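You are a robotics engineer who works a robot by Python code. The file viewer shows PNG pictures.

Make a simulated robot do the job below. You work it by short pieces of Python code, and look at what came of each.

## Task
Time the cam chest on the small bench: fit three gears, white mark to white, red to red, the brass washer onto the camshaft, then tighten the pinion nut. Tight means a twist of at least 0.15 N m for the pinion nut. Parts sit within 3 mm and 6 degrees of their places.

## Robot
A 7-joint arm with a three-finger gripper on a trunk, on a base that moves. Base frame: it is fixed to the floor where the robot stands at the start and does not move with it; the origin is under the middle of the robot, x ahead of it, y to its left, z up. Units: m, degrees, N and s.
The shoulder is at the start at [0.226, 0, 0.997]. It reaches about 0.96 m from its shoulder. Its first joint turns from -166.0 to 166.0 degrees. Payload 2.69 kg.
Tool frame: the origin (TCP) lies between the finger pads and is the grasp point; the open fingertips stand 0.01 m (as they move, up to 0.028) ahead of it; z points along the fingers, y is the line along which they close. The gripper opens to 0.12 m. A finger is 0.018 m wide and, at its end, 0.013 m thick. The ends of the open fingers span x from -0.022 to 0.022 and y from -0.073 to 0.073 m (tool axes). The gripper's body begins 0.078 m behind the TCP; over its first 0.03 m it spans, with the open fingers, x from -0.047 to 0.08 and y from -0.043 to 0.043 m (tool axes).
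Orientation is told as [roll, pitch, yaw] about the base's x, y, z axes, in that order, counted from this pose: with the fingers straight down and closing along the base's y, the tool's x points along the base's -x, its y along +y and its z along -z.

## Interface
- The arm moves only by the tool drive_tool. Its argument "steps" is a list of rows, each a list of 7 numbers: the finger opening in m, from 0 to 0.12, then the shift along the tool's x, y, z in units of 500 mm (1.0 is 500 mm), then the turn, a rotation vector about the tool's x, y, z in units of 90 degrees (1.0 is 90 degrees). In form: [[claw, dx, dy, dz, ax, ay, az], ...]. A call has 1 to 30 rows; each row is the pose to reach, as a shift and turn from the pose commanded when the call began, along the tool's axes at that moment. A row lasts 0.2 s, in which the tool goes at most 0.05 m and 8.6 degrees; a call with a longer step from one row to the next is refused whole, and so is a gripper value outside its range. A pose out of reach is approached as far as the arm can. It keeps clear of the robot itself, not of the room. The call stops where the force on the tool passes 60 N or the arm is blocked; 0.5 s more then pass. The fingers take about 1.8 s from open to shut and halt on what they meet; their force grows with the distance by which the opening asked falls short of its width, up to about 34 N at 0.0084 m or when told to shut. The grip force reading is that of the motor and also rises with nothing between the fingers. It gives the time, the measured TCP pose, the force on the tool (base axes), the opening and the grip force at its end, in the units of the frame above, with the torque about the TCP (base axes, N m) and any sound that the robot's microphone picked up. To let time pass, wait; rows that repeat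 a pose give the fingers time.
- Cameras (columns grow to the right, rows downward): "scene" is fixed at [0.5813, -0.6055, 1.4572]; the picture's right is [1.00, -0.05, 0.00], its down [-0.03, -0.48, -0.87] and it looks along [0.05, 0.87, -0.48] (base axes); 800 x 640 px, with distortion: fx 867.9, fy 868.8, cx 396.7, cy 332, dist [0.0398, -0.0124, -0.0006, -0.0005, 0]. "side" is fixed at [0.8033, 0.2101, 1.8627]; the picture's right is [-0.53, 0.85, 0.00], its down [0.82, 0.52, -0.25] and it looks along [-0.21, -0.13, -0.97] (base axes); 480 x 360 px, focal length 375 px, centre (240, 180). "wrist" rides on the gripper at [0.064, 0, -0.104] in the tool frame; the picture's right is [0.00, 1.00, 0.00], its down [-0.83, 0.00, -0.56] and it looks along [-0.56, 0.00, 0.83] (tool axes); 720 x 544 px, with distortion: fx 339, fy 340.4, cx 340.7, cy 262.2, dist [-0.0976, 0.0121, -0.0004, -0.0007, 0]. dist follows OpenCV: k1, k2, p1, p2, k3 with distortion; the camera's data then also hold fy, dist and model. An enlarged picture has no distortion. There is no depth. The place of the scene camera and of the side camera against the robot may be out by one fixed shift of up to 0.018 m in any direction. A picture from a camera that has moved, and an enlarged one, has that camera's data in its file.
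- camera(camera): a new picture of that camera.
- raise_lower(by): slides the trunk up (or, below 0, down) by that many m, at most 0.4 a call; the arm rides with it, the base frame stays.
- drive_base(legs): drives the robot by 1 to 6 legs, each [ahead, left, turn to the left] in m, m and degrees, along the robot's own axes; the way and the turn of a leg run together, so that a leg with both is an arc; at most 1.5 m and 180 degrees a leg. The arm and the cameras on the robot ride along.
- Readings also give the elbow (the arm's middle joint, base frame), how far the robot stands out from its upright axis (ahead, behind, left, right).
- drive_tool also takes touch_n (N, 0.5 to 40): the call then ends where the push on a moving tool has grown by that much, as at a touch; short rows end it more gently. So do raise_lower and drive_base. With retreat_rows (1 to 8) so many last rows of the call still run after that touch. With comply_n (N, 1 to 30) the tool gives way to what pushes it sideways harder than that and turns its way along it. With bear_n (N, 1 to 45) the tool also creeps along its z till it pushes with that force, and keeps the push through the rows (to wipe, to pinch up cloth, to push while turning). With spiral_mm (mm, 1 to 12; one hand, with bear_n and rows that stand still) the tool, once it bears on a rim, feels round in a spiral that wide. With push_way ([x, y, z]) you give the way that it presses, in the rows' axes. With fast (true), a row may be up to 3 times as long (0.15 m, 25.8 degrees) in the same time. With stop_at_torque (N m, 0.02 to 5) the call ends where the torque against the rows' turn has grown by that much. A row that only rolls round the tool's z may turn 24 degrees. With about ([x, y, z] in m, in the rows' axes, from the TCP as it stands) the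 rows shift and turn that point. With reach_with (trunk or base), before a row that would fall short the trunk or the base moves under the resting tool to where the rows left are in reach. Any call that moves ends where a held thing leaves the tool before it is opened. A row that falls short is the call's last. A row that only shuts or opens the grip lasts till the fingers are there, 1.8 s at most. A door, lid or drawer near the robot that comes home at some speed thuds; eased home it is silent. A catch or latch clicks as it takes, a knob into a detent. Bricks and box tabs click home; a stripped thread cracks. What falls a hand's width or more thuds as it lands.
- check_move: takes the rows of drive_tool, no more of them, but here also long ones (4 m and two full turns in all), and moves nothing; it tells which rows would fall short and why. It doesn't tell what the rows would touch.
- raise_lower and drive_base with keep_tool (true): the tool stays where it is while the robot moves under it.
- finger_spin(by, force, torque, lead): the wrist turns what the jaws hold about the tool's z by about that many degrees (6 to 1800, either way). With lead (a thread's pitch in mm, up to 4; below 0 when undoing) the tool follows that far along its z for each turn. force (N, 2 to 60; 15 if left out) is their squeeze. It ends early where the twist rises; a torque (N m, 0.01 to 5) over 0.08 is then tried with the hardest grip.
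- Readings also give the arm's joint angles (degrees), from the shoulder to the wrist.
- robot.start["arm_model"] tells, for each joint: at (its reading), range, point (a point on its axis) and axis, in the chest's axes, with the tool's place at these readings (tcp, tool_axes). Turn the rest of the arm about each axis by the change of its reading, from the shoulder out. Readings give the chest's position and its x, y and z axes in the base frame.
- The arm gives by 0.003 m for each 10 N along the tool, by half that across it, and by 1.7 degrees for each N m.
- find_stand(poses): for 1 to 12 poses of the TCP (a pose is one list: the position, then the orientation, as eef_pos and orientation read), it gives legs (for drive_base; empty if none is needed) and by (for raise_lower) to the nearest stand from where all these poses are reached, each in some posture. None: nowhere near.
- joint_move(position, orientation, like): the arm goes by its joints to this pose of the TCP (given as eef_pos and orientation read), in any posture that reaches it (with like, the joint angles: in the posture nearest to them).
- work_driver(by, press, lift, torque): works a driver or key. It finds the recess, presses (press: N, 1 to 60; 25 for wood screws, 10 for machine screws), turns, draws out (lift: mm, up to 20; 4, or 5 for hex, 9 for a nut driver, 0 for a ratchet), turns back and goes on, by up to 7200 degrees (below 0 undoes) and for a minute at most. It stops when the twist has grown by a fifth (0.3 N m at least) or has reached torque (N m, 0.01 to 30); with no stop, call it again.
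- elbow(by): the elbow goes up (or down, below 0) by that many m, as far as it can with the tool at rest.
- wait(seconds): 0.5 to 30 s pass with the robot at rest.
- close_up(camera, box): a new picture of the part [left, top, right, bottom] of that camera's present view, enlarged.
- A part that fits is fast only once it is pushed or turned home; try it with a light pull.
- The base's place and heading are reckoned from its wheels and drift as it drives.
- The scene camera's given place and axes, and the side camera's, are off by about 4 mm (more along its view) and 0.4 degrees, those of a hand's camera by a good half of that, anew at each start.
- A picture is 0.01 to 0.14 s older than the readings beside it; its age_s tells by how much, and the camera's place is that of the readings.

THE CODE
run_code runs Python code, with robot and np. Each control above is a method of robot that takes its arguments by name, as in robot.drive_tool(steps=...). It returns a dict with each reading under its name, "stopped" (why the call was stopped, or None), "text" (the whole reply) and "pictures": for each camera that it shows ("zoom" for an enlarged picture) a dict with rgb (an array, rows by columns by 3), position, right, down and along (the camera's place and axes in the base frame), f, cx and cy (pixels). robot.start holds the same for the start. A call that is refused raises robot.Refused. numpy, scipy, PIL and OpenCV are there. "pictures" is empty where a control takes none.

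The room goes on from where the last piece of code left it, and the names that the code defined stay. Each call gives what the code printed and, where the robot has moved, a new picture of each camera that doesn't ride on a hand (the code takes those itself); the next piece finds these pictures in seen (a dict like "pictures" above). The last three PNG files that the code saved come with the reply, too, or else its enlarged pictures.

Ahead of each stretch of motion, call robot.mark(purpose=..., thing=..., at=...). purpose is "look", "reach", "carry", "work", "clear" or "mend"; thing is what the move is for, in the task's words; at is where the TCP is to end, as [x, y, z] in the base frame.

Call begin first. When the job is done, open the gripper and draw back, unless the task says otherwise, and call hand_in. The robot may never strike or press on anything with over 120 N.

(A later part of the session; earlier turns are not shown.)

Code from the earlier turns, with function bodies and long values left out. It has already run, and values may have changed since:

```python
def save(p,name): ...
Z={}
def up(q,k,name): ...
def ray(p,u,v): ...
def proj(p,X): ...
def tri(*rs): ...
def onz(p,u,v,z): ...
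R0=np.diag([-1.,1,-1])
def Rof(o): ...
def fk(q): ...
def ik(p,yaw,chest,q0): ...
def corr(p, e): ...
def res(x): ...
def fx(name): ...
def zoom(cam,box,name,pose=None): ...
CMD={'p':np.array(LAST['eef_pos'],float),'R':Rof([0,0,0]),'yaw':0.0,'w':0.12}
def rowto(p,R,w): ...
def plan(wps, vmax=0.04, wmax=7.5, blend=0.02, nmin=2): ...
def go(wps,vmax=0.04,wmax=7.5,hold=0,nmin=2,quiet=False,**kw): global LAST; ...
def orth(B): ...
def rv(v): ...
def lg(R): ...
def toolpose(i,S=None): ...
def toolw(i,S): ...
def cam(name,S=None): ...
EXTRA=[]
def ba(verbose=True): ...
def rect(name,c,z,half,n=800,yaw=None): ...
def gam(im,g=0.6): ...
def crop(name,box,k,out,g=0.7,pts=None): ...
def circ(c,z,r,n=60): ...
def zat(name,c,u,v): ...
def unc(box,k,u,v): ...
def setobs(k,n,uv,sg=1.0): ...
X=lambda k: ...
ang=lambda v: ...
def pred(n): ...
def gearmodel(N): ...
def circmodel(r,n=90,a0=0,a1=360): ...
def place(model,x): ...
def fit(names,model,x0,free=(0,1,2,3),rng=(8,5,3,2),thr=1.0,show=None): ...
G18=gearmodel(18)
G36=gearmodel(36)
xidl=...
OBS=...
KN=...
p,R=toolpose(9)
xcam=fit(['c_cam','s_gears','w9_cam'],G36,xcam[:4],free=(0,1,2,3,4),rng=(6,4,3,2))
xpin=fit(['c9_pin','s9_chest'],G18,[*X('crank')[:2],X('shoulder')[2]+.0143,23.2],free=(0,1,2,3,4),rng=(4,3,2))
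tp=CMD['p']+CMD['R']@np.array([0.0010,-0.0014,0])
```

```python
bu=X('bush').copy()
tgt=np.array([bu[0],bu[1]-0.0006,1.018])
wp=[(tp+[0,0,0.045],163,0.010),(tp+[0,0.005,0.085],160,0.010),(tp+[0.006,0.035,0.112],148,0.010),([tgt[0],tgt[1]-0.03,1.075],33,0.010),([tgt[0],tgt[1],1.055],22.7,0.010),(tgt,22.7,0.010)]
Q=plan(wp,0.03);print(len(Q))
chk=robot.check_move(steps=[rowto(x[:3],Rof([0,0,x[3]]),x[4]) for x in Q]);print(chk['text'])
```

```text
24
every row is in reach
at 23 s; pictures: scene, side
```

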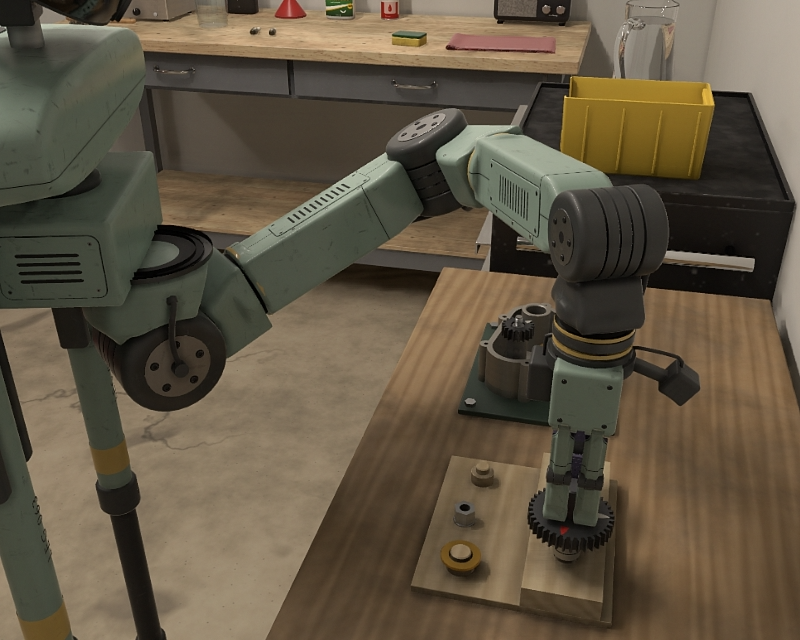

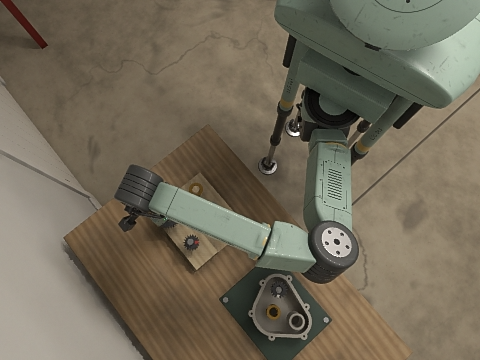

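```python
robot.mark(purpose='carry',thing='cam gear',at=[tgt[0],tgt[1],0.973])
r=go(wp[:1],vmax=0.012,quiet=True);print(r['eef_pos'],r['ft_force'],r['width'])
zoom('scene',[505,440,665,568],'c12_cam')
if not r['stopped'] and abs(r['ft_force'][2])<10:
    r=go(wp[1:],vmax=0.028)
    zoom('wrist',[220,105,450,279],'w13_cam')
    zoom('scene',[485,258,618,364],'c13_cam')
```

```text
[0.7701, -0.0268, 1.0087] [0.0, 0.7, -6.9] 0.0206
pose 13 cmd [0.83013 0.31894 1.018  ] 22.7
t: 29.0
eef_pos: [0.8302, 0.3193, 1.0172]
orientation: [0.2, -0.1, 22.9]
ft_force: [0.0, -0.2, -7.0]
wrist_torque: [-0.03, -0.02, 0.0]
width: 0.0206
grasp_force: 31.9
joint angles: [-68.8, 110.0, 69.4, 95.3, 67.3, 107.4, 123.5]
elbow: [0.5291, 0.4801, 1.1301]
joints allow a turn about the tool's z of: [50.0, -70.0]
trunk travel left (down, up): [-0.574, 0.039]
robot x, y, heading: [0.1514, 0.1833, 0.1]
stands out: [0.729, 0.306, 0.371, 0.306]
chest position: [0.2781, 0.1809, 0.9976]
chest axes: [[1.0, -0.0019, -0.0005], [0.0019, 1.0, -0.0001], [0.0005, 0.0001, 1.0]]
at 29 s; pictures: scene, side, c12_cam.png, w13_cam.png, c13_cam.png
```

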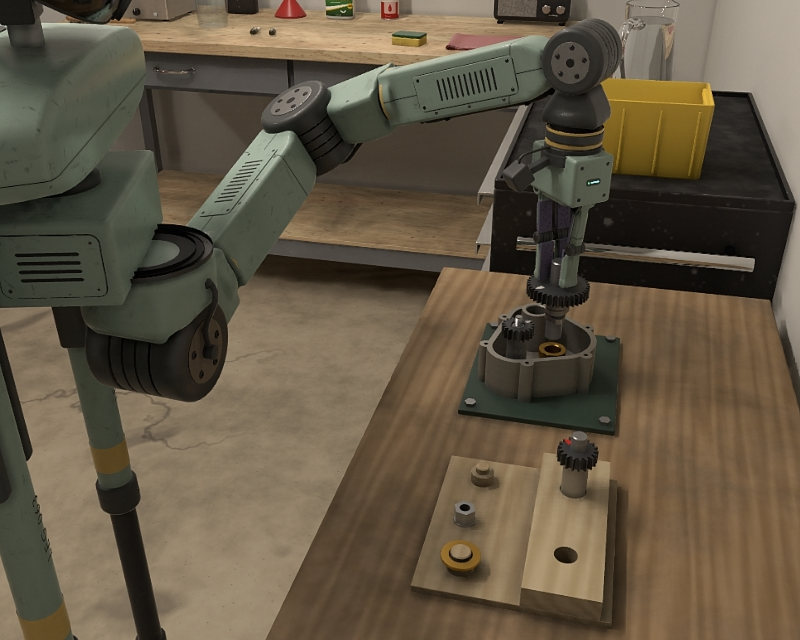

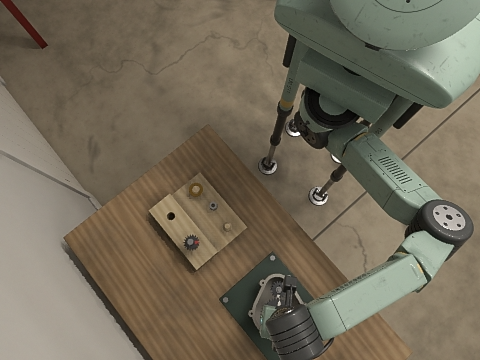

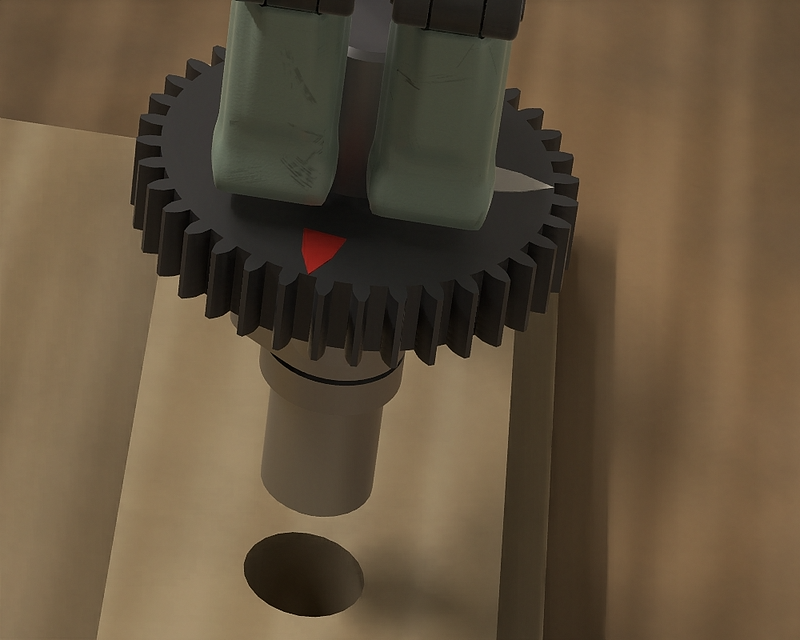

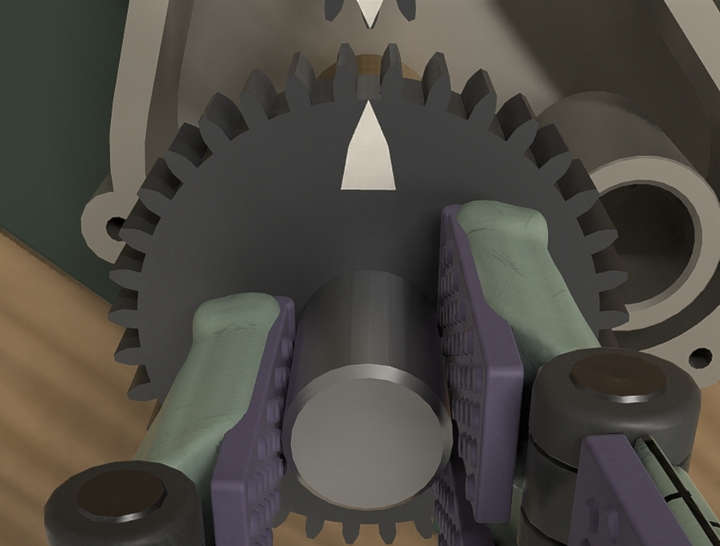

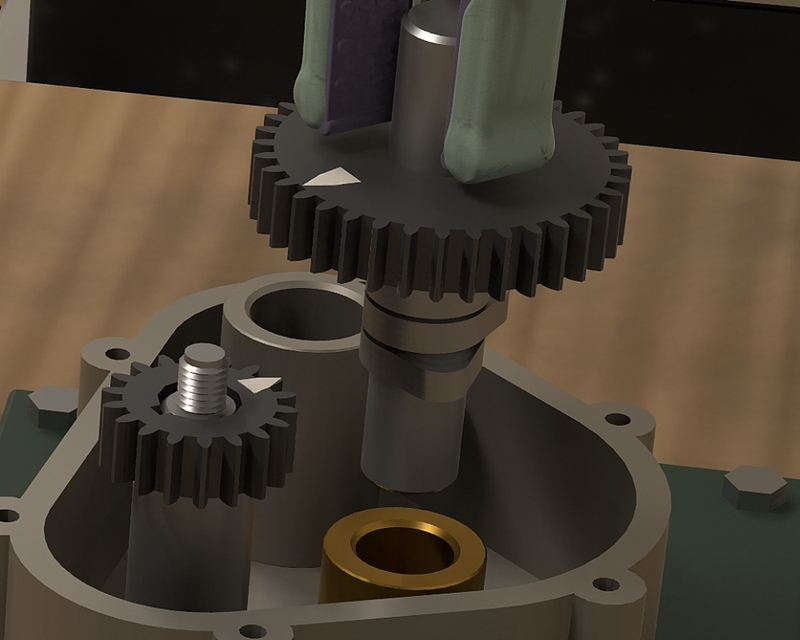

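```python
zoom('wrist',[245,0,435,144],'w13_p')
pred('w13_p');pred('w13_cam')
```

```text
w13_p {'crank': (352.5, 279.3), 'h1': (520.8, 24.5), 'h2': (114.8, 187.9), 'keyA': (342.0, 184.1), 'keyB': (363.6, 181.2), 'shoulder': (353.7, 267.4), 'journal': (352.4, 271.9)}
w13_cam {'bush': (369.5, 158.3), 'boss': (633.3, 247.5), 'h3': (119.6, 226.9), 'h4': (374.9, 408.3)}
at 29 s; pictures: w13_p.png
```

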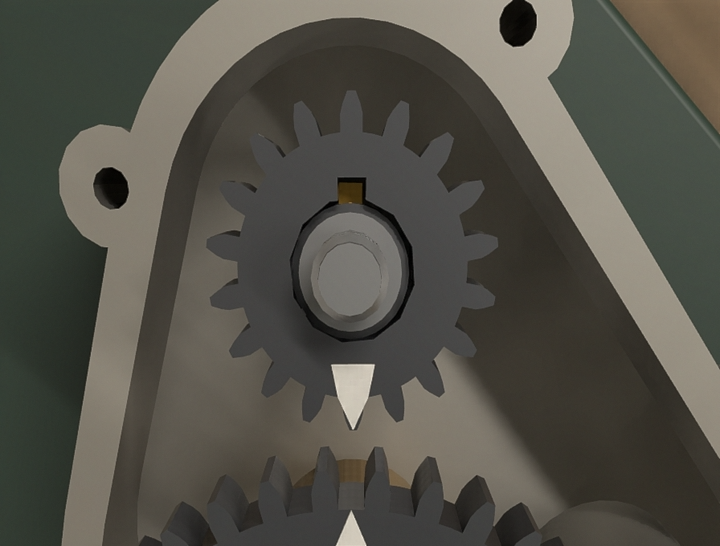

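```python
OBS+=[('crank','w13_p',349.5,279.5,.7),('h1','w13_p',518,22.5),('h2','w13_p',111,188),('h3','w13_cam',117,228.5,1.5),('h5','w13_cam',701,358),('h5','s_chest',329.5,319.5)]
EXTRA.append(lambda S:(S['Xh5'][2]-S['Xh1'][2])/.0001)
ba(False)
p,R=toolpose(13);print(p,np.degrees(lg(R@R0.T)))
xb=fit(['w7_pin','c_chest','s_chest','c13_cam'],circmodel(0.0169),[*X('bush'),0],free=(0,1,2,4),rng=(5,3,2))
xbo=fit(['w13_cam','c_chest','s_chest'],circmodel(0.0122),[*X('boss')[:2],X('boss')[2]-.001,0],free=(0,1,2,4),rng=(4,3,2))
xpin=fit(['w13_p','c13_cam','s9_chest'],G18,xpin[:4],free=(0,1,2,3,4),rng=(4,3,2))
c=p+R@[0.0003,0.0004,0.0321]
x13=fit(['w13_cam','c13_cam'],G36,[*c,207.5],free=(0,1,2,3,4),rng=(6,4,3,2),show='f.png')
xe=fit(['c13_cam'],circmodel(0.01,50,175,340),[*x13[:2],x13[2]-0.072,0],free=(0,2,4),rng=(10,6,3,2))
xt=fit(['w13_cam','c13_cam'],circmodel(0.0095),[*x13[:2],x13[2]+0.030,0],free=(0,1,4),rng=(3,2))
print(X('bush'),X('boss'),X('crank'),ang(xb[:2]-xpin[:2]),np.linalg.norm(xb[:2]-xpin[:2]))
```

```text
rms 0.55 worst [(('nuttop', 'w9_w'), np.float64(1.3)), (('idltop', 's_gears'), np.float64(1.2)), (('camtop', 'c_cam'), np.float64(1.2)), (('camwhite', 'c_cam'), np.float64(1.2))]
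[0.83011 0.31968 1.01672] [ 0.23646 -0.04204 22.81134]
fit ['w7_pin', 'c_chest', 's_chest', 'c13_cam'] [0.83001 0.3198  0.89186 0.      1.0043 ] n 315 med 0.37
fit ['w13_cam', 'c_chest', 's_chest'] [0.81795 0.37266 0.91959 0.      1.04457] n 198 med 0.25
fit ['w13_p', 'c13_cam', 's9_chest'] [ 0.7796   0.29879  0.94083 23.24535  1.00334] n 744 med 0.25
fit ['w13_cam', 'c13_cam'] [  0.82958   0.31998   0.98393 207.89953   1.00075] n 877 med 0.44
fit ['c13_cam'] [0.82929 0.31998 0.91097 0.      0.99662] n 50 med 0.2
fit ['w13_cam', 'c13_cam'] [0.82971 0.31999 1.01393 0.      0.9774 ] n 143 med 0.23
[0.83008 0.3196  0.89192] [0.81802 0.37303 0.92004] [0.77989 0.29861 0.95158] 22.62360066544646 0.05461813454373759
at 29 s; pictures: f.png
```

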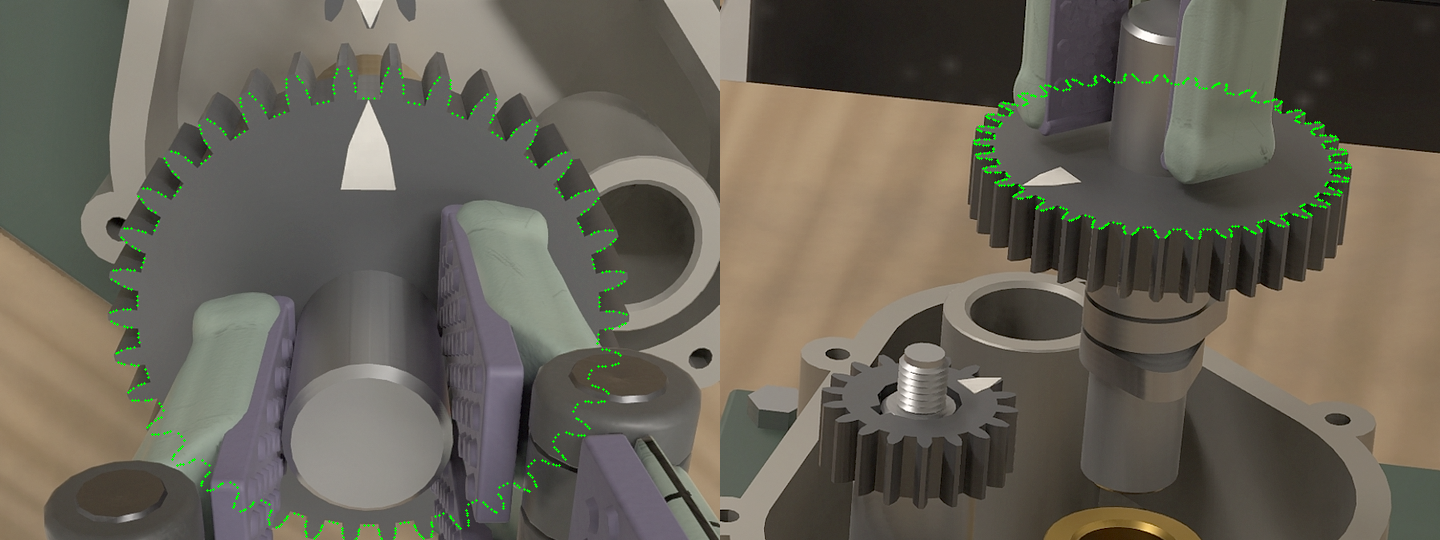

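```python
b0=CMD['p']+[0.0006,-0.0003,0]
r=go([(b0+[0,0,-0.012],22.1,0.010),(b0+[0,0,-0.0462],22.1,0.010)],vmax=0.003,touch_n=10)
zoom('wrist',[200,20,480,232],'w14_cam')
zoom('scene',[485,258,618,364],'c14_cam')
```

```text
pose 14 cmd [0.83073 0.31864 0.9718 ] 22.1
t: 32.8
eef_pos: [0.8303, 0.3193, 0.9735]
orientation: [0.1, -0.2, 22.2]
ft_force: [0.3, 0.4, 0.3]
wrist_torque: [0.02, 0.01, -0.01]
width: 0.0206
grasp_force: 31.9
joint angles: [-69.8, 106.5, 72.1, 99.8, 70.4, 104.1, 122.6]
elbow: [0.5267, 0.4897, 1.11]
joints allow a turn about the tool's z of: [50.0, -90.0]
trunk travel left (down, up): [-0.574, 0.039]
robot x, y, heading: [0.1515, 0.1833, 0.1]
stands out: [0.729, 0.306, 0.381, 0.306]
chest position: [0.2779, 0.1808, 0.9977]
chest axes: [[1.0, -0.0019, -0.0001], [0.0019, 1.0, 0.0], [0.0001, 0.0, 1.0]]
at 33 s; pictures: scene, side, w14_cam.png, c14_cam.png
```

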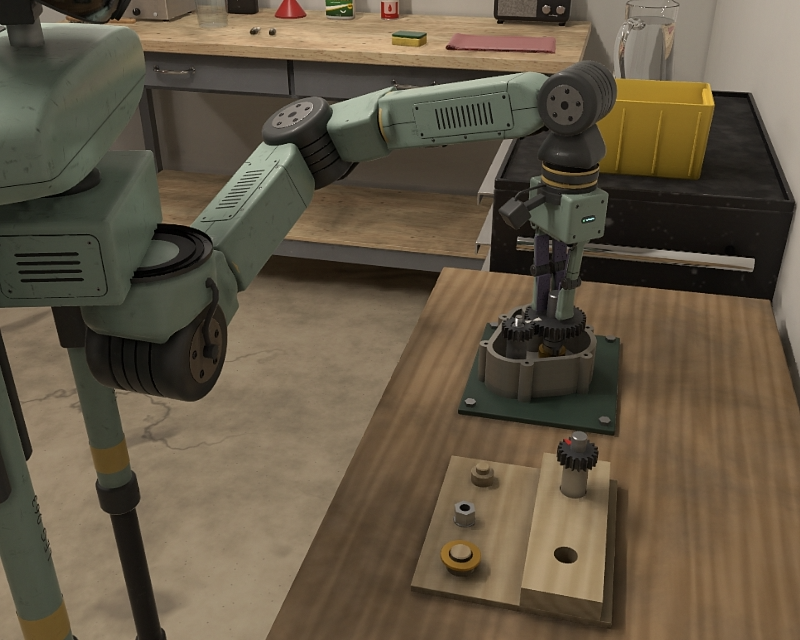

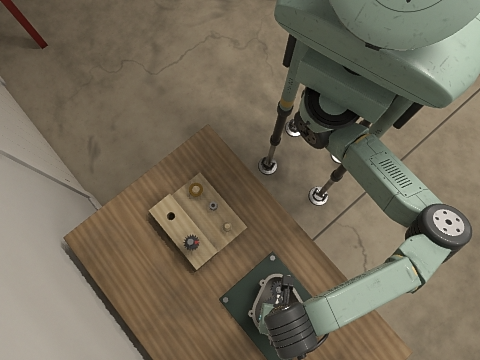

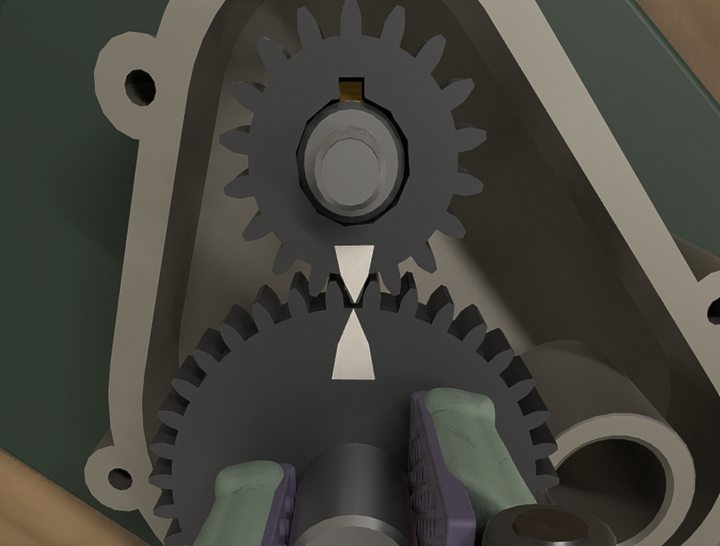

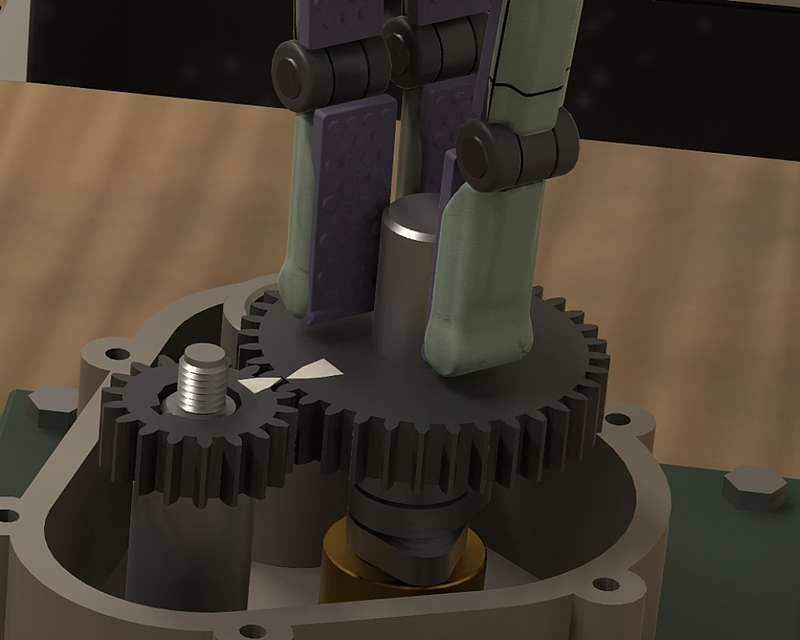

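```python
OBS+=[('crank','w14_cam',350.5,171.5,.7),('h2','w14_cam',140.5,87),('h3','w14_cam',120,478.5)]
ba(False)
x14=fit(['w14_cam','c14_cam'],G36,[*xb[:2],0.9408,207.3],free=(0,1,2,3,4),rng=(5,3,2))
xpin=fit(['w14_cam','c14_cam'],G18,xpin[:4],free=(0,1,2,3,4),rng=(4,3,2))
xidl=fit(['c_idl','s_gears','w2_idl','w9_i'],G18,xidl[:4],free=(0,1,2,3,4),rng=(5,3,2))
assert abs(x14[2]-xpin[2])<0.0008
p0=CMD['p'].copy()
robot.mark(purpose='clear',thing='cam gear',at=[p0[0],p0[1],1.01])
go([(p0,22.1,0.036)],nmin=1,quiet=True)
tp=np.r_[xidl[:2]+[0.0002,-0.0004],0.9603]
robot.mark(purpose='reach',thing='small gear with the red mark',at=tp.tolist())
r=go([([p0[0],p0[1],1.008],22.1,0.036),([p0[0]-0.004,p0[1]-0.03,1.022],15,0.036),(tp+[0.004,0.03,0.05],-36,0.034),(tp+[0,0,0.026],-42,0.032),(tp,-42,0.032)],vmax=0.03)
zoom('wrist',[240,140,440,291],'w16_i')
zoom('scene',[510,400,643,506],'c16_i')
```

```text
rms 0.54 worst [(('nuttop', 'w9_w'), np.float64(1.3)), (('idltop', 's_gears'), np.float64(1.3)), (('camtop', 'c_cam'), np.float64(1.2)), (('camwhite', 'c_cam'), np.float64(1.2))]
fit ['w14_cam', 'c14_cam'] [  0.82955   0.31947   0.94072 207.60568   1.00164] n 799 med 0.5
fit ['w14_cam', 'c14_cam'] [ 0.77969  0.29886  0.94078 23.18875  1.00398] n 501 med 0.26
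fit ['c_idl', 's_gears', 'w2_idl', 'w9_i'] [  0.79747   0.06281   0.93093 122.76525   1.00433] n 891 med 0.45
pose 16 cmd [0.79767 0.06241 0.9603 ] -42.0
t: 37.2
eef_pos: [0.7968, 0.063, 0.9597]
orientation: [0.1, 0.1, -41.9]
ft_force: [0.5, 0.4, -0.1]
wrist_torque: [-0.01, 0.0, -0.01]
width: 0.0302
grasp_force: 0.0
joint angles: [-41.1, 104.7, 70.3, 108.3, 69.4, 103.4, 149.7]
elbow: [0.6612, 0.3824, 1.1012]
joints allow a turn about the tool's z of: [20.0, -330.0]
trunk travel left (down, up): [-0.575, 0.039]
robot x, y, heading: [0.1514, 0.1833, 0.1]
stands out: [0.693, 0.306, 0.306, 0.306]
chest position: [0.2777, 0.1808, 0.9979]
chest axes: [[1.0, -0.0019, 0.0], [0.0019, 1.0, 0.0], [0.0, 0.0, 1.0]]
at 37 s; pictures: scene, side, w16_i.png, c16_i.png
```

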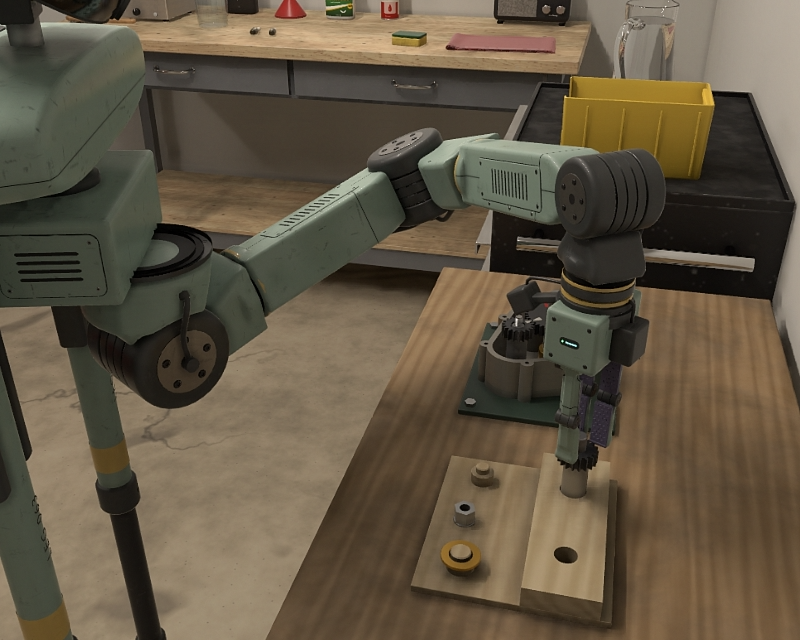

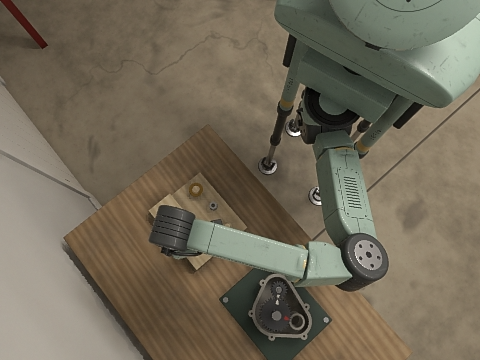

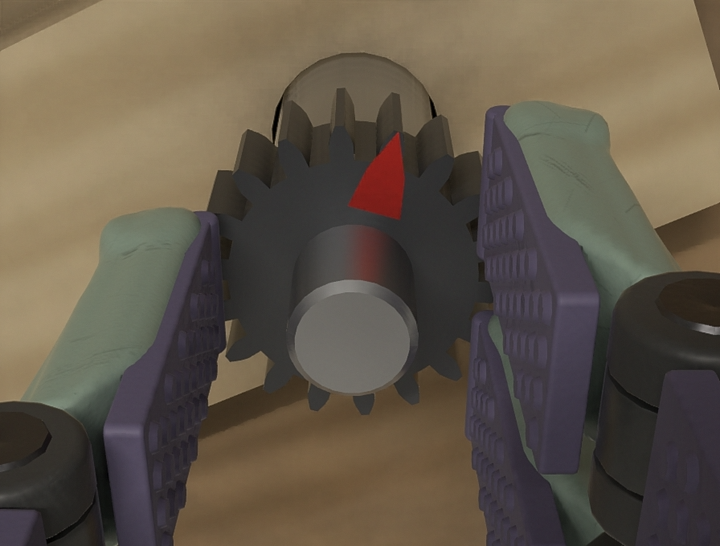

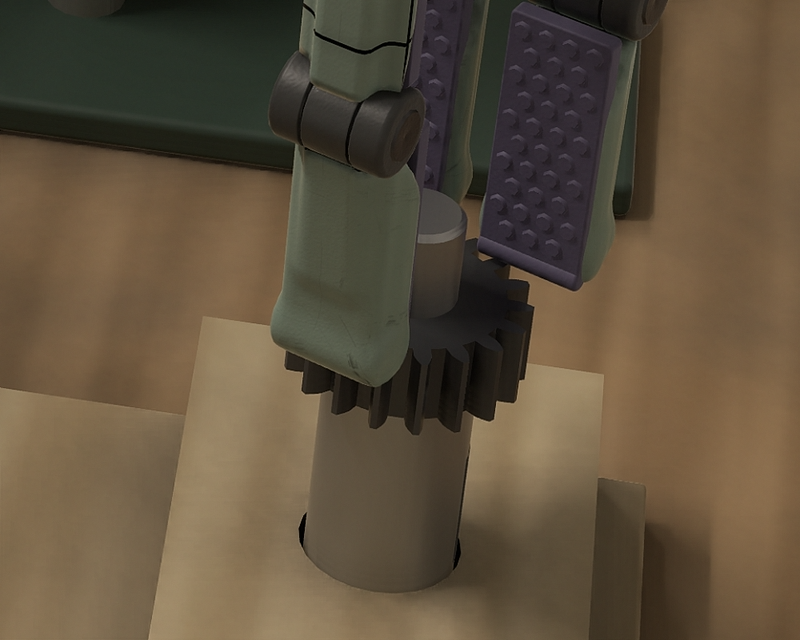

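```python
OBS+=[('idltop','w16_i',352,342.5),('idlred','w16_i',398,131,1.5)]
ba(False)
p,R=toolpose(16);print(p,R.T@(X('idltop')-p))
zoom('side',[245,268,325,345],'s16_chest');up(Z['s16_chest'],2,'s16_chest.png')
xcam2=fit(['s16_chest'],G36,x14[:4],free=(0,1,3,4),rng=(3,2))
xcam0=fit(['s_gears'],G36,xcam[:4],free=(0,1,3,4),rng=(3,2))
print(ang(X('boss')-X('bush')),X('boss'))
```

```text
rms 0.56 worst [(('idltop', 'c_idl'), np.float64(1.3)), (('idlred', 'w16_i'), np.float64(1.2)), (('nuttop', 'w9_w'), np.float64(1.2)), (('camtop', 'c_cam'), np.float64(1.2))]
[0.79672 0.06289 0.9603 ] [-0.00062  0.00047  0.01361]
fit ['s16_chest'] [  0.83035   0.31978   0.94072 207.49771   1.00214] n 448 med 0.21
fit ['s_gears'] [  0.76936  -0.02794   0.93109 -12.28837   1.00255] n 493 med 0.24
102.7156656189181 [0.8181  0.37312 0.92002]
at 37 s; pictures: s16_chest.png
```

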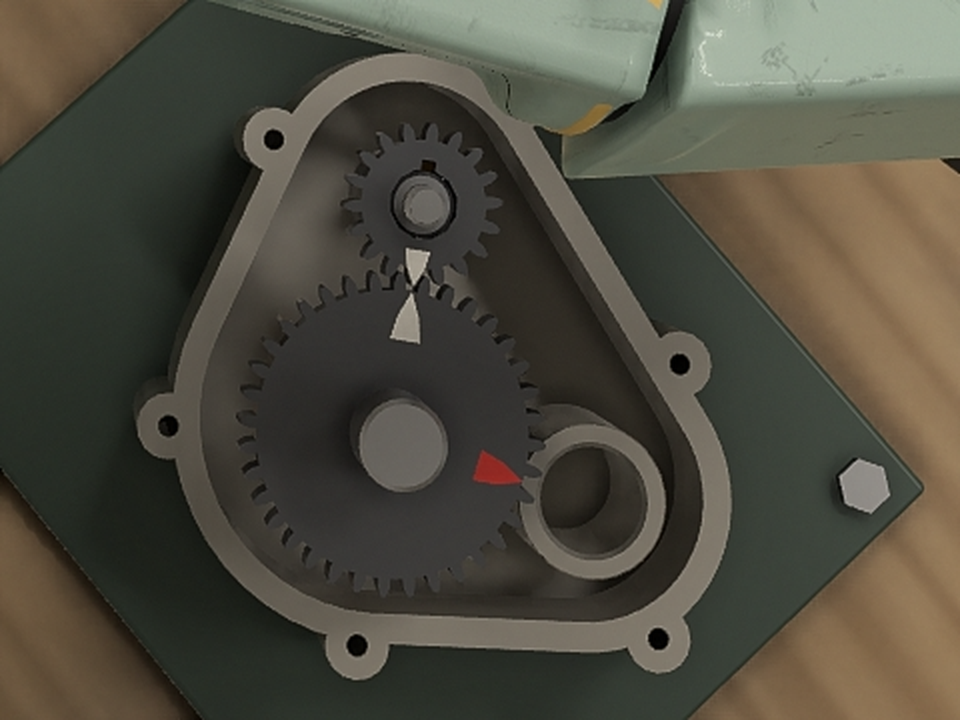

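```python
r=go([(tp,-42,0.004)],nmin=1,hold=1,quiet=True);print(r['width'],r['grasp_force'],r['ft_force'])
bo=X('boss').copy()
tgt=np.array([bo[0]+0.0003,bo[1],1.052])
wp=[(tp+[0,0,0.035],-42,0.004),(tp+[0,0.015,0.07],-32,0.004),([0.808,0.22,1.092],48,0.004),([tgt[0],tgt[1]-0.015,1.092],112,0.004),([tgt[0],tgt[1],1.075],118.4,0.004),(tgt,118.4,0.004)]
Q=plan(wp,0.035);chk=robot.check_move(steps=[rowto(x[:3],Rof([0,0,x[3]]),x[4]) for x in Q]);print(len(Q),chk['text'])
assert 'every row' in chk['text'] and 0.012<r['width']<0.018
robot.mark(purpose='carry',thing='small gear with the red mark',at=[tgt[0],tgt[1],0.970])
r=go(wp[:1],vmax=0.012,quiet=True);print(r['eef_pos'],r['ft_force'],r['width'])
zoom('scene',[510,400,643,506],'c18_i')
if not r['stopped'] and abs(r['ft_force'][2])<8:
    r=go(wp[1:],vmax=0.028)
    zoom('wrist',[240,140,440,291],'w19_i')
    zoom('scene',[470,222,620,342],'c19_i')
```

```text
0.0136 28.0 [0.6, 0.2, 0.9]
25 every row is in reach
[0.7964, 0.0628, 0.9952] [0.8, -0.5, -1.8] 0.0136
pose 19 cmd [0.8184  0.37312 1.052  ] 118.4
t: 45.0
eef_pos: [0.8186, 0.373, 1.0518]
orientation: [0.1, -0.1, 118.2]
ft_force: [-1.0, 0.1, -1.5]
wrist_torque: [0.01, -0.01, 0.02]
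width: 0.0136
grasp_force: 27.9
joint angles: [-74.5, 115.6, 70.8, 89.5, 63.2, 107.5, 38.0]
elbow: [0.4961, 0.4827, 1.1628]
joints allow a turn about the tool's z of: [130.0, -10.0]
trunk travel left (down, up): [-0.575, 0.039]
robot x, y, heading: [0.1515, 0.1833, 0.1]
stands out: [0.719, 0.306, 0.372, 0.306]
chest position: [0.277, 0.182, 0.9979]
chest axes: [[1.0, -0.0019, -0.0001], [0.0019, 1.0, 0.0], [0.0001, 0.0, 1.0]]
at 45 s; pictures: scene, side, c18_i.png, w19_i.png, c19_i.png
```

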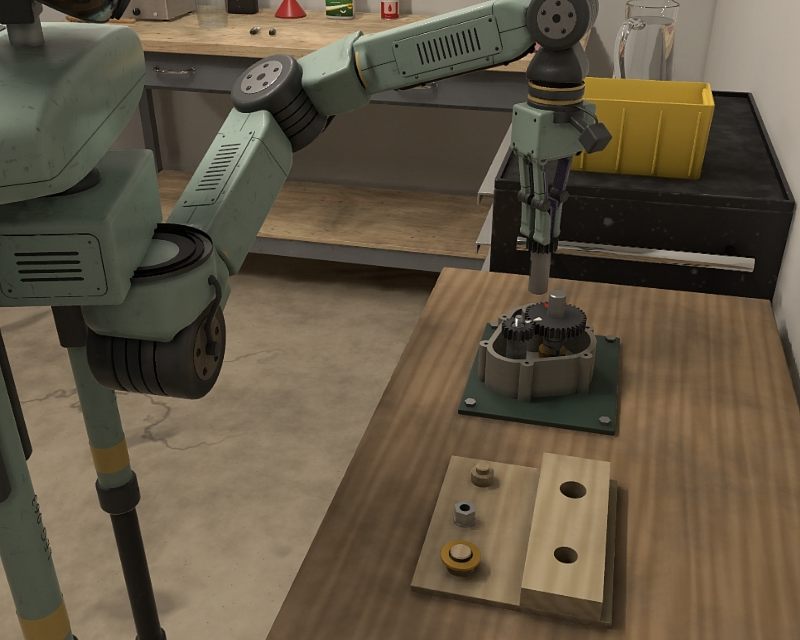

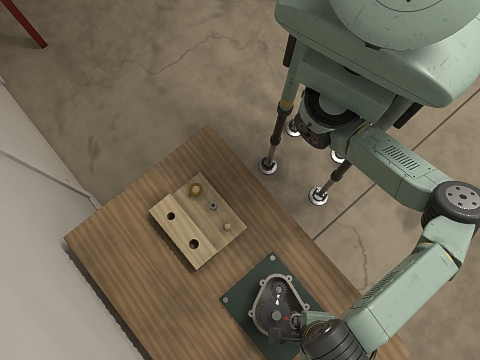

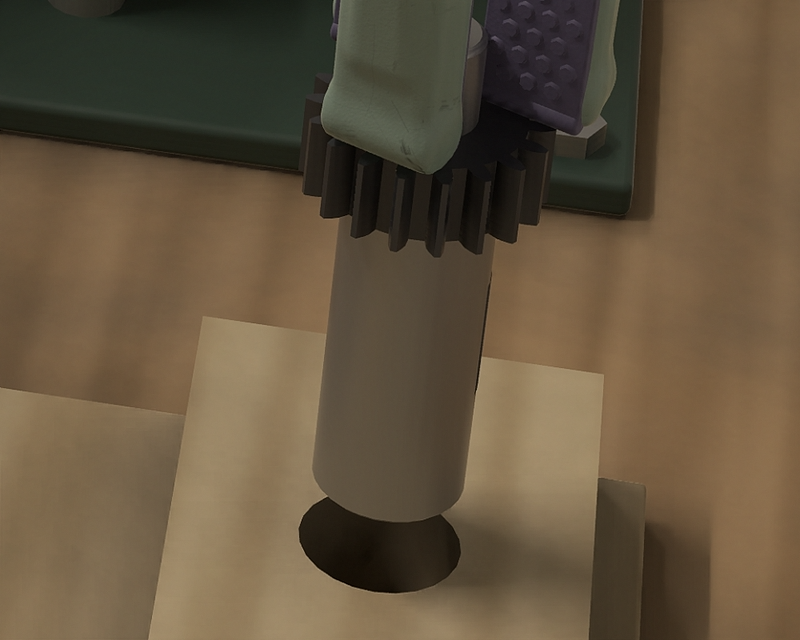

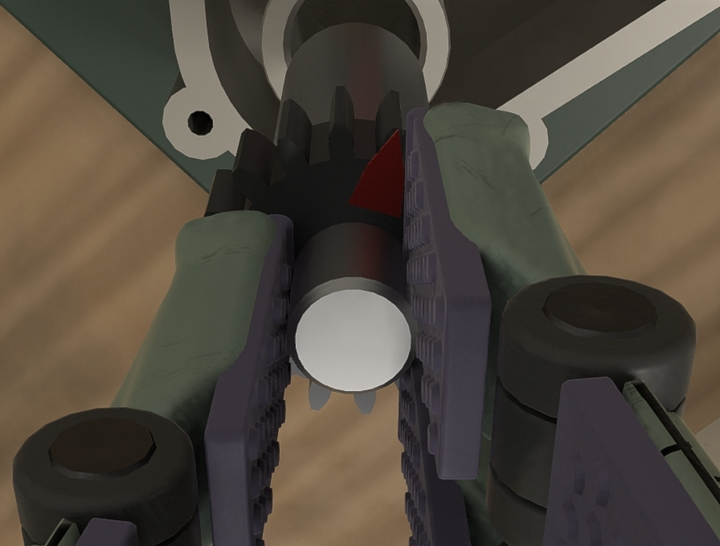

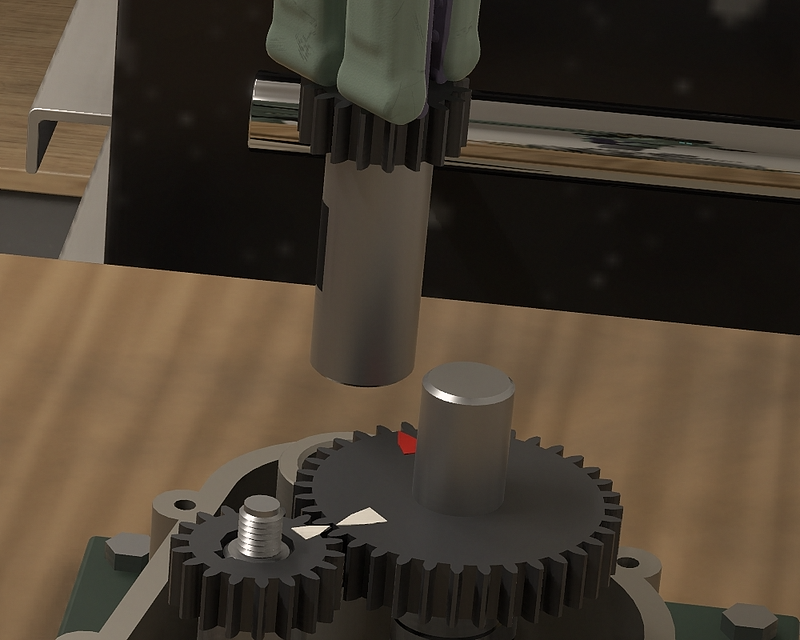

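```python
zoom('wrist',[210,0,490,212],'w19_c');pred('w19_c');pred('w19_i')
```

```text
w19_c {'crank': (632.1, 228.2), 'bush': (381.6, 185.0), 'boss': (329.6, 400.0), 'h1': (659.1, 318.1), 'h2': (660.3, 45.9), 'h4': (183.3, 171.6), 'h6': (432.8, 463.7), 'keyA': (654.3, 219.2), 'keyB': (651.9, 232.8), 'shoulder': (600.8, 218.2), 'journal': (616.1, 222.5), 'h5': (227.8, 451.8)}
w19_i {'boss': (354.5, 44.0), 'h6': (510.1, 139.9), 'h5': (201.1, 122.0)}
at 45 s; pictures: w19_c.png
```

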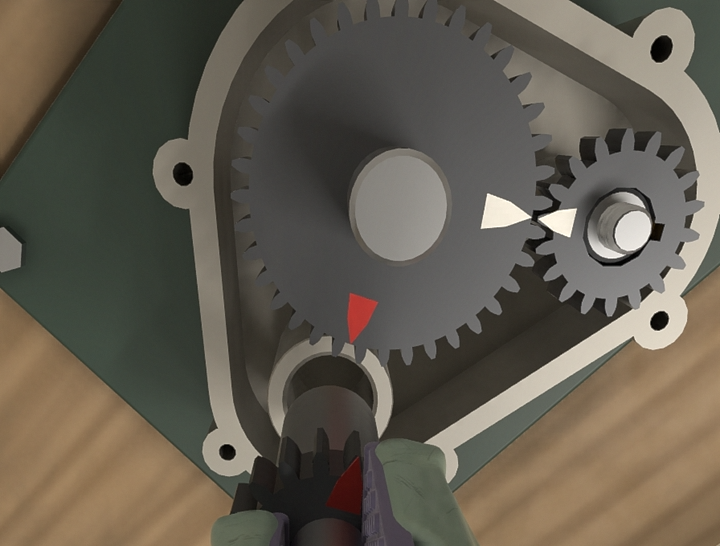

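```python
OBS+=[('crank','w19_c',632.5,231),('h1','w19_c',659.5,320.5),('h2','w19_c',661.5,49),('h4','w19_c',183,174),('h5','w19_i',200.5,123.5)]
ba(False)
p,R=toolpose(19);print(p,np.degrees(lg(R@R0.T)))
xcam2=fit(['w19_c','c19_i','s16_chest'],G36,xcam2[:4],free=(0,1,2,3,4),rng=(3,2))
xbo=fit(['w19_i','w19_c','w13_cam','c_chest'],circmodel(0.018),[*X('boss'),0],free=(0,1,2,4),rng=(5,3,2))
p16,R16=toolpose(16);x16=fit(['w16_i'],G18,xidl[:4],free=(0,1,3),rng=(4,3,2));loc=R16.T@(x16[:3]-p16);print(loc)
x19=fit(['w19_i'],G18,[*(p+R@loc),283.1],free=(0,1,3),rng=(4,3,2))
xs=fit(['w19_i'],circmodel(0.007),[*x19[:2],x19[2]+0.016,0],free=(0,1,4),rng=(4,3,2))
xe=fit(['w19_i','c19_i'],circmodel(0.0125,50,225,345),[*x19[:2],x19[2]-0.0715,0],free=(0,1,2),rng=(10,6,3,2),show='f.png')
xe2=fit(['c19_i'],circmodel(0.0125,50,170,345),[*x19[:2],xe[2],0],free=(0,2,4),rng=(6,3,2))
crop('c19_i',(290,300,450,420),6,'k1.png')
```

```text
rms 0.56 worst [(('idltop', 'c_idl'), np.float64(1.3)), (('idlred', 'w16_i'), np.float64(1.2)), (('camtop', 'c_cam'), np.float64(1.2)), (('nuttop', 'w9_w'), np.float64(1.2))]
[0.81872 0.37293 1.05126] [  0.09608   0.09792 118.29463]
fit ['w19_c', 'c19_i', 's16_chest'] [  0.83028   0.31996   0.94065 207.45402   1.0013 ] n 1446 med 0.25
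fit ['w19_i', 'w19_c', 'w13_cam', 'c_chest'] [0.81802 0.37318 0.92009 0.      1.01908] n 258 med 0.44
fit ['w16_i'] [  0.79757   0.06299   0.93093 122.70655   1.     ] n 223 med 0.27
[-0.00061  0.00059  0.02942]
fit ['w19_i'] [  0.81792   0.37295   1.02184 283.34907   1.     ] n 139 med 0.42
fit ['w19_i'] [0.81796 0.37285 1.03784 0.      0.93014] n 90 med 0.22
fit ['w19_i', 'c19_i'] [0.81776 0.37357 0.94839 0.      1.     ] n 98 med 0.26
fit ['c19_i'] [0.81766 0.37295 0.94851 0.      0.96801] n 50 med 0.47
at 45 s; pictures: f.png, k1.png
```

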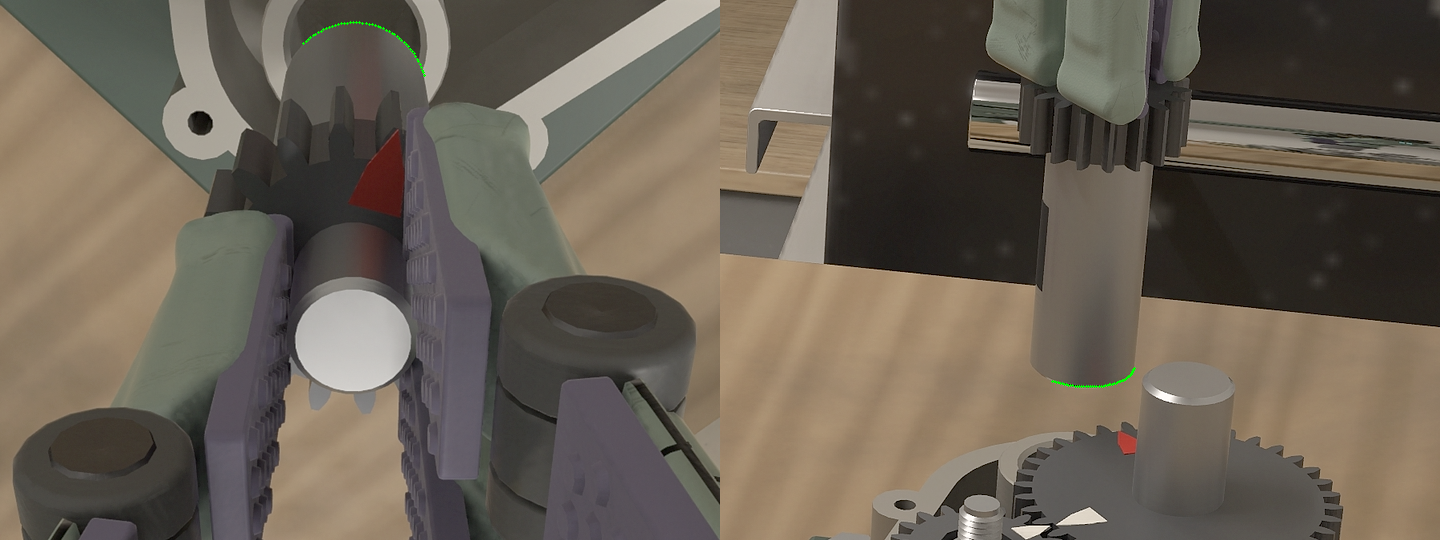

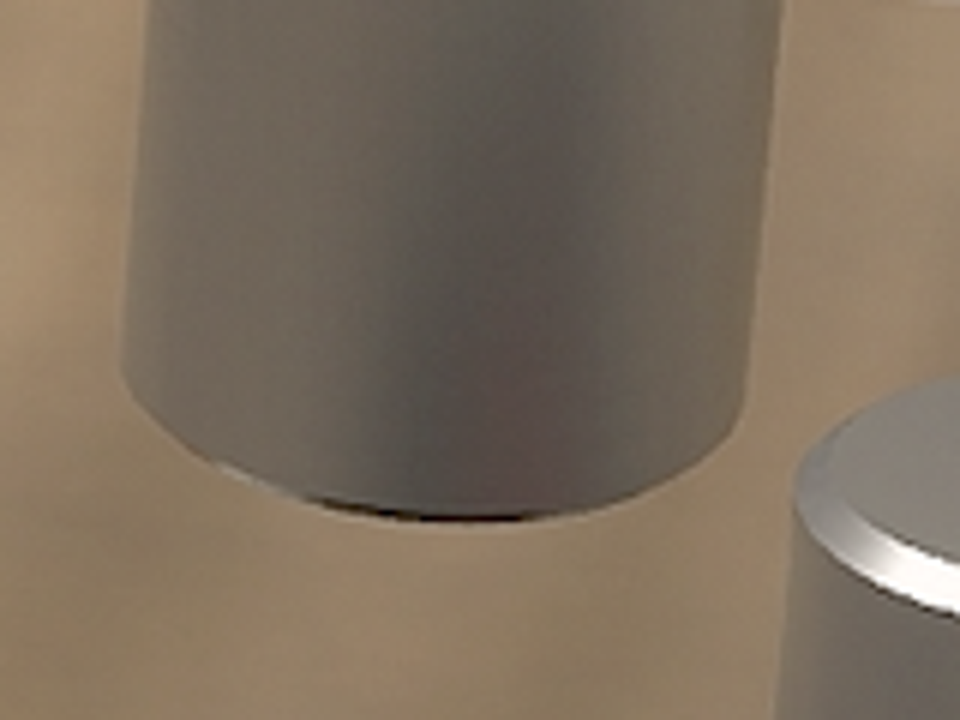

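```python
b0=CMD['p']+[0.0002,0.0001,0]
r=go([(b0+[0,0,-0.015],118.2,0.004),(b0+[0,0,-0.0833],118.2,0.004)],vmax=0.0038,touch_n=8)
zoom('wrist',[200,40,480,252],'w20_i')
zoom('scene',[485,258,618,364],'c20_i')
```

```text
pose 20 cmd [0.8186  0.37322 0.9687 ] 118.2
t: 49.9
eef_pos: [0.818, 0.3729, 0.9691]
orientation: [-0.1, 0.1, 118.3]
ft_force: [1.9, -0.5, 2.2]
wrist_torque: [-0.01, -0.05, 0.01]
width: 0.0136
grasp_force: 27.0
joint angles: [-76.7, 109.4, 75.5, 98.6, 68.2, 100.5, 35.2]
elbow: [0.4887, 0.5018, 1.1294]
joints allow a turn about the tool's z of: [140.0, -50.0]
trunk travel left (down, up): [-0.575, 0.039]
robot x, y, heading: [0.1515, 0.1833, 0.1]
stands out: [0.718, 0.306, 0.392, 0.306]
chest position: [0.2769, 0.182, 0.998]
chest axes: [[1.0, -0.0019, 0.0001], [0.0019, 1.0, 0.0], [-0.0001, 0.0, 1.0]]
at 50 s; pictures: scene, side, w20_i.png, c20_i.png
```

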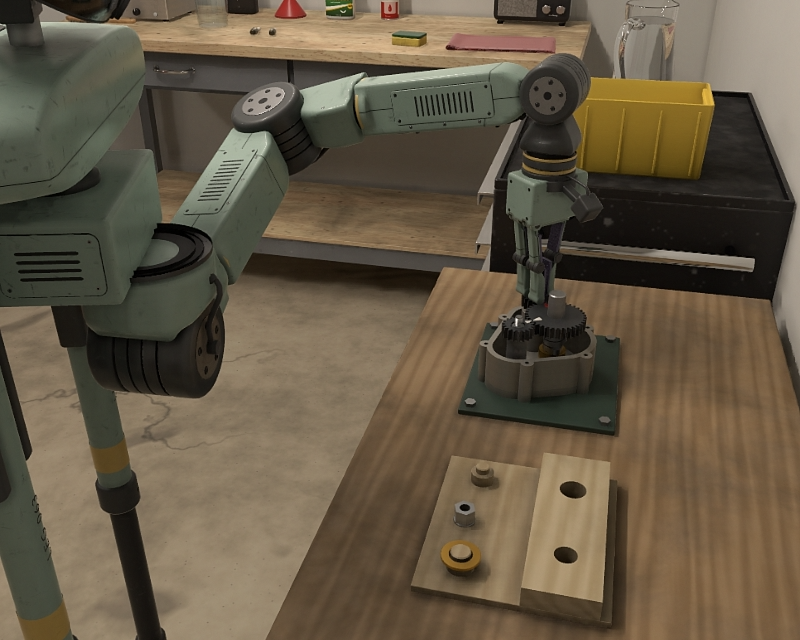

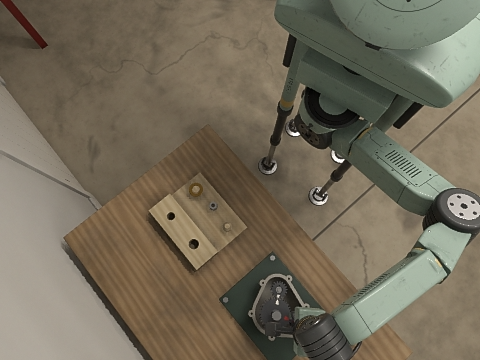

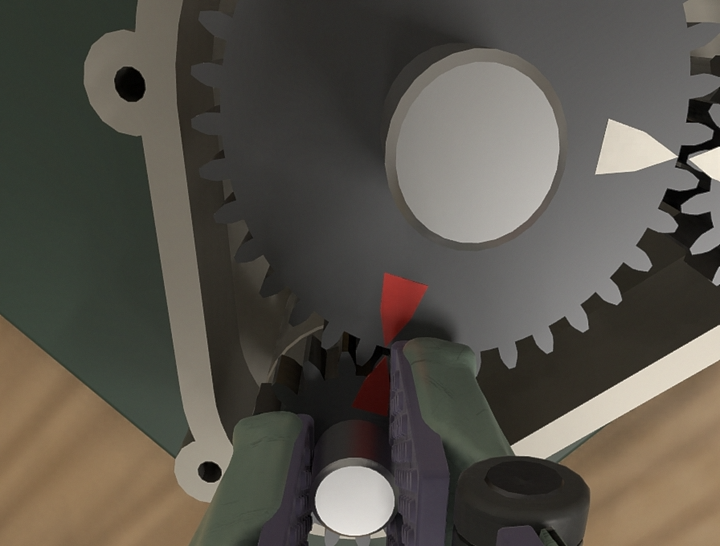

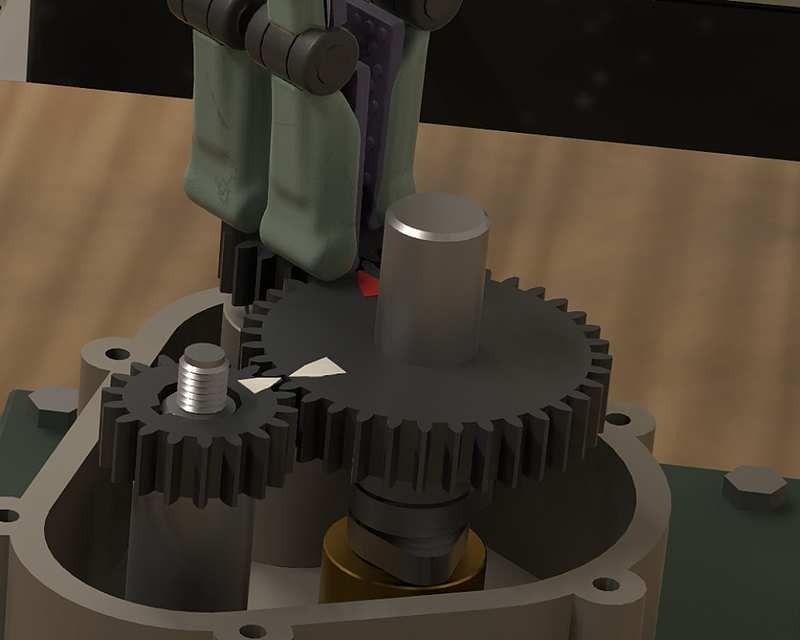

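```python
OBS+=[('h4','w20_i',130,83.5),('h5','w20_i',209.5,471.5)]
ba(False)
p,R=toolpose(20);print(p,p+R@loc)
wpg=X('washpeg');print(wpg)
xw=fit(['c_wash','w1_a','w9_w'],circmodel(0.011),[*wpg[:2],wpg[2]-0.003,0],free=(0,1,2,4),rng=(8,5,3,2))
xwo=fit(['w1_a','w9_w'],circmodel(0.018),xw[:4],free=(0,1,4),rng=(8,5,3,2))
crop('c_wash',(230,290,500,530),4,'k1.png',pts=np.r_[circ(xw,xw[2],0.011*xw[4]),circ(xw,xw[2],0.018*xwo[4]),circ(xw,xw[2]-0.003,0.018*xwo[4])])
nt=X('nuttop');print(nt)
V=np.array([onz(cam('w2_nut'),u,v,nt[2]) for u,v in[(374,149),(464,230),(442,365),(334,421),(245,346),(261,211)]])
print(V.mean(0),[ (round(ang(v-V.mean(0)),1),round(np.linalg.norm(v-V.mean(0))*1000,2)) for v in V])
tip=onz(cam('c_wash'),399,153,nt[2]);print(zat('c_wash',tip,396,217))
crop('c_wash',(300,50,480,240),5,'k2.png',pts=np.r_[circ(nt,nt[2]-0.0165,0.0105),circ(nt,nt[2],0.005)])
crop('c2_f',(420,180,620,340),5,'k3.png')
```

```text
rms 0.56 worst [(('idltop', 'c_idl'), np.float64(1.3)), (('h4', 'w5_b'), np.float64(1.2)), (('idlred', 'w16_i'), np.float64(1.2)), (('camtop', 'c_cam'), np.float64(1.2))]
[0.81822 0.37305 0.96988] [0.81748 0.37327 0.94046]
[ 0.67401 -0.01393  0.87583]
fit ['c_wash', 'w1_a', 'w9_w'] [ 0.67422 -0.01398  0.87197  0.       1.02688] n 219 med 0.27
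fit ['w1_a', 'w9_w'] [ 0.67433 -0.01397  0.87197  0.       1.03258] n 155 med 0.28
[0.6859  0.04888 0.87293]
[0.68595 0.0489  0.87293] [(np.float64(-90.2), np.float64(10.89)), (np.float64(-150.3), np.float64(10.91)), (np.float64(150.2), np.float64(11.06)), (np.float64(90.0), np.float64(10.96)), (np.float64(29.1), np.float64(10.93)), (np.float64(-29.8), np.float64(11.02))]
(np.float64(0.8591602530352325), np.float64(1.1758731851339427e-05))
at 50 s; pictures: k1.png, k2.png, k3.png
```

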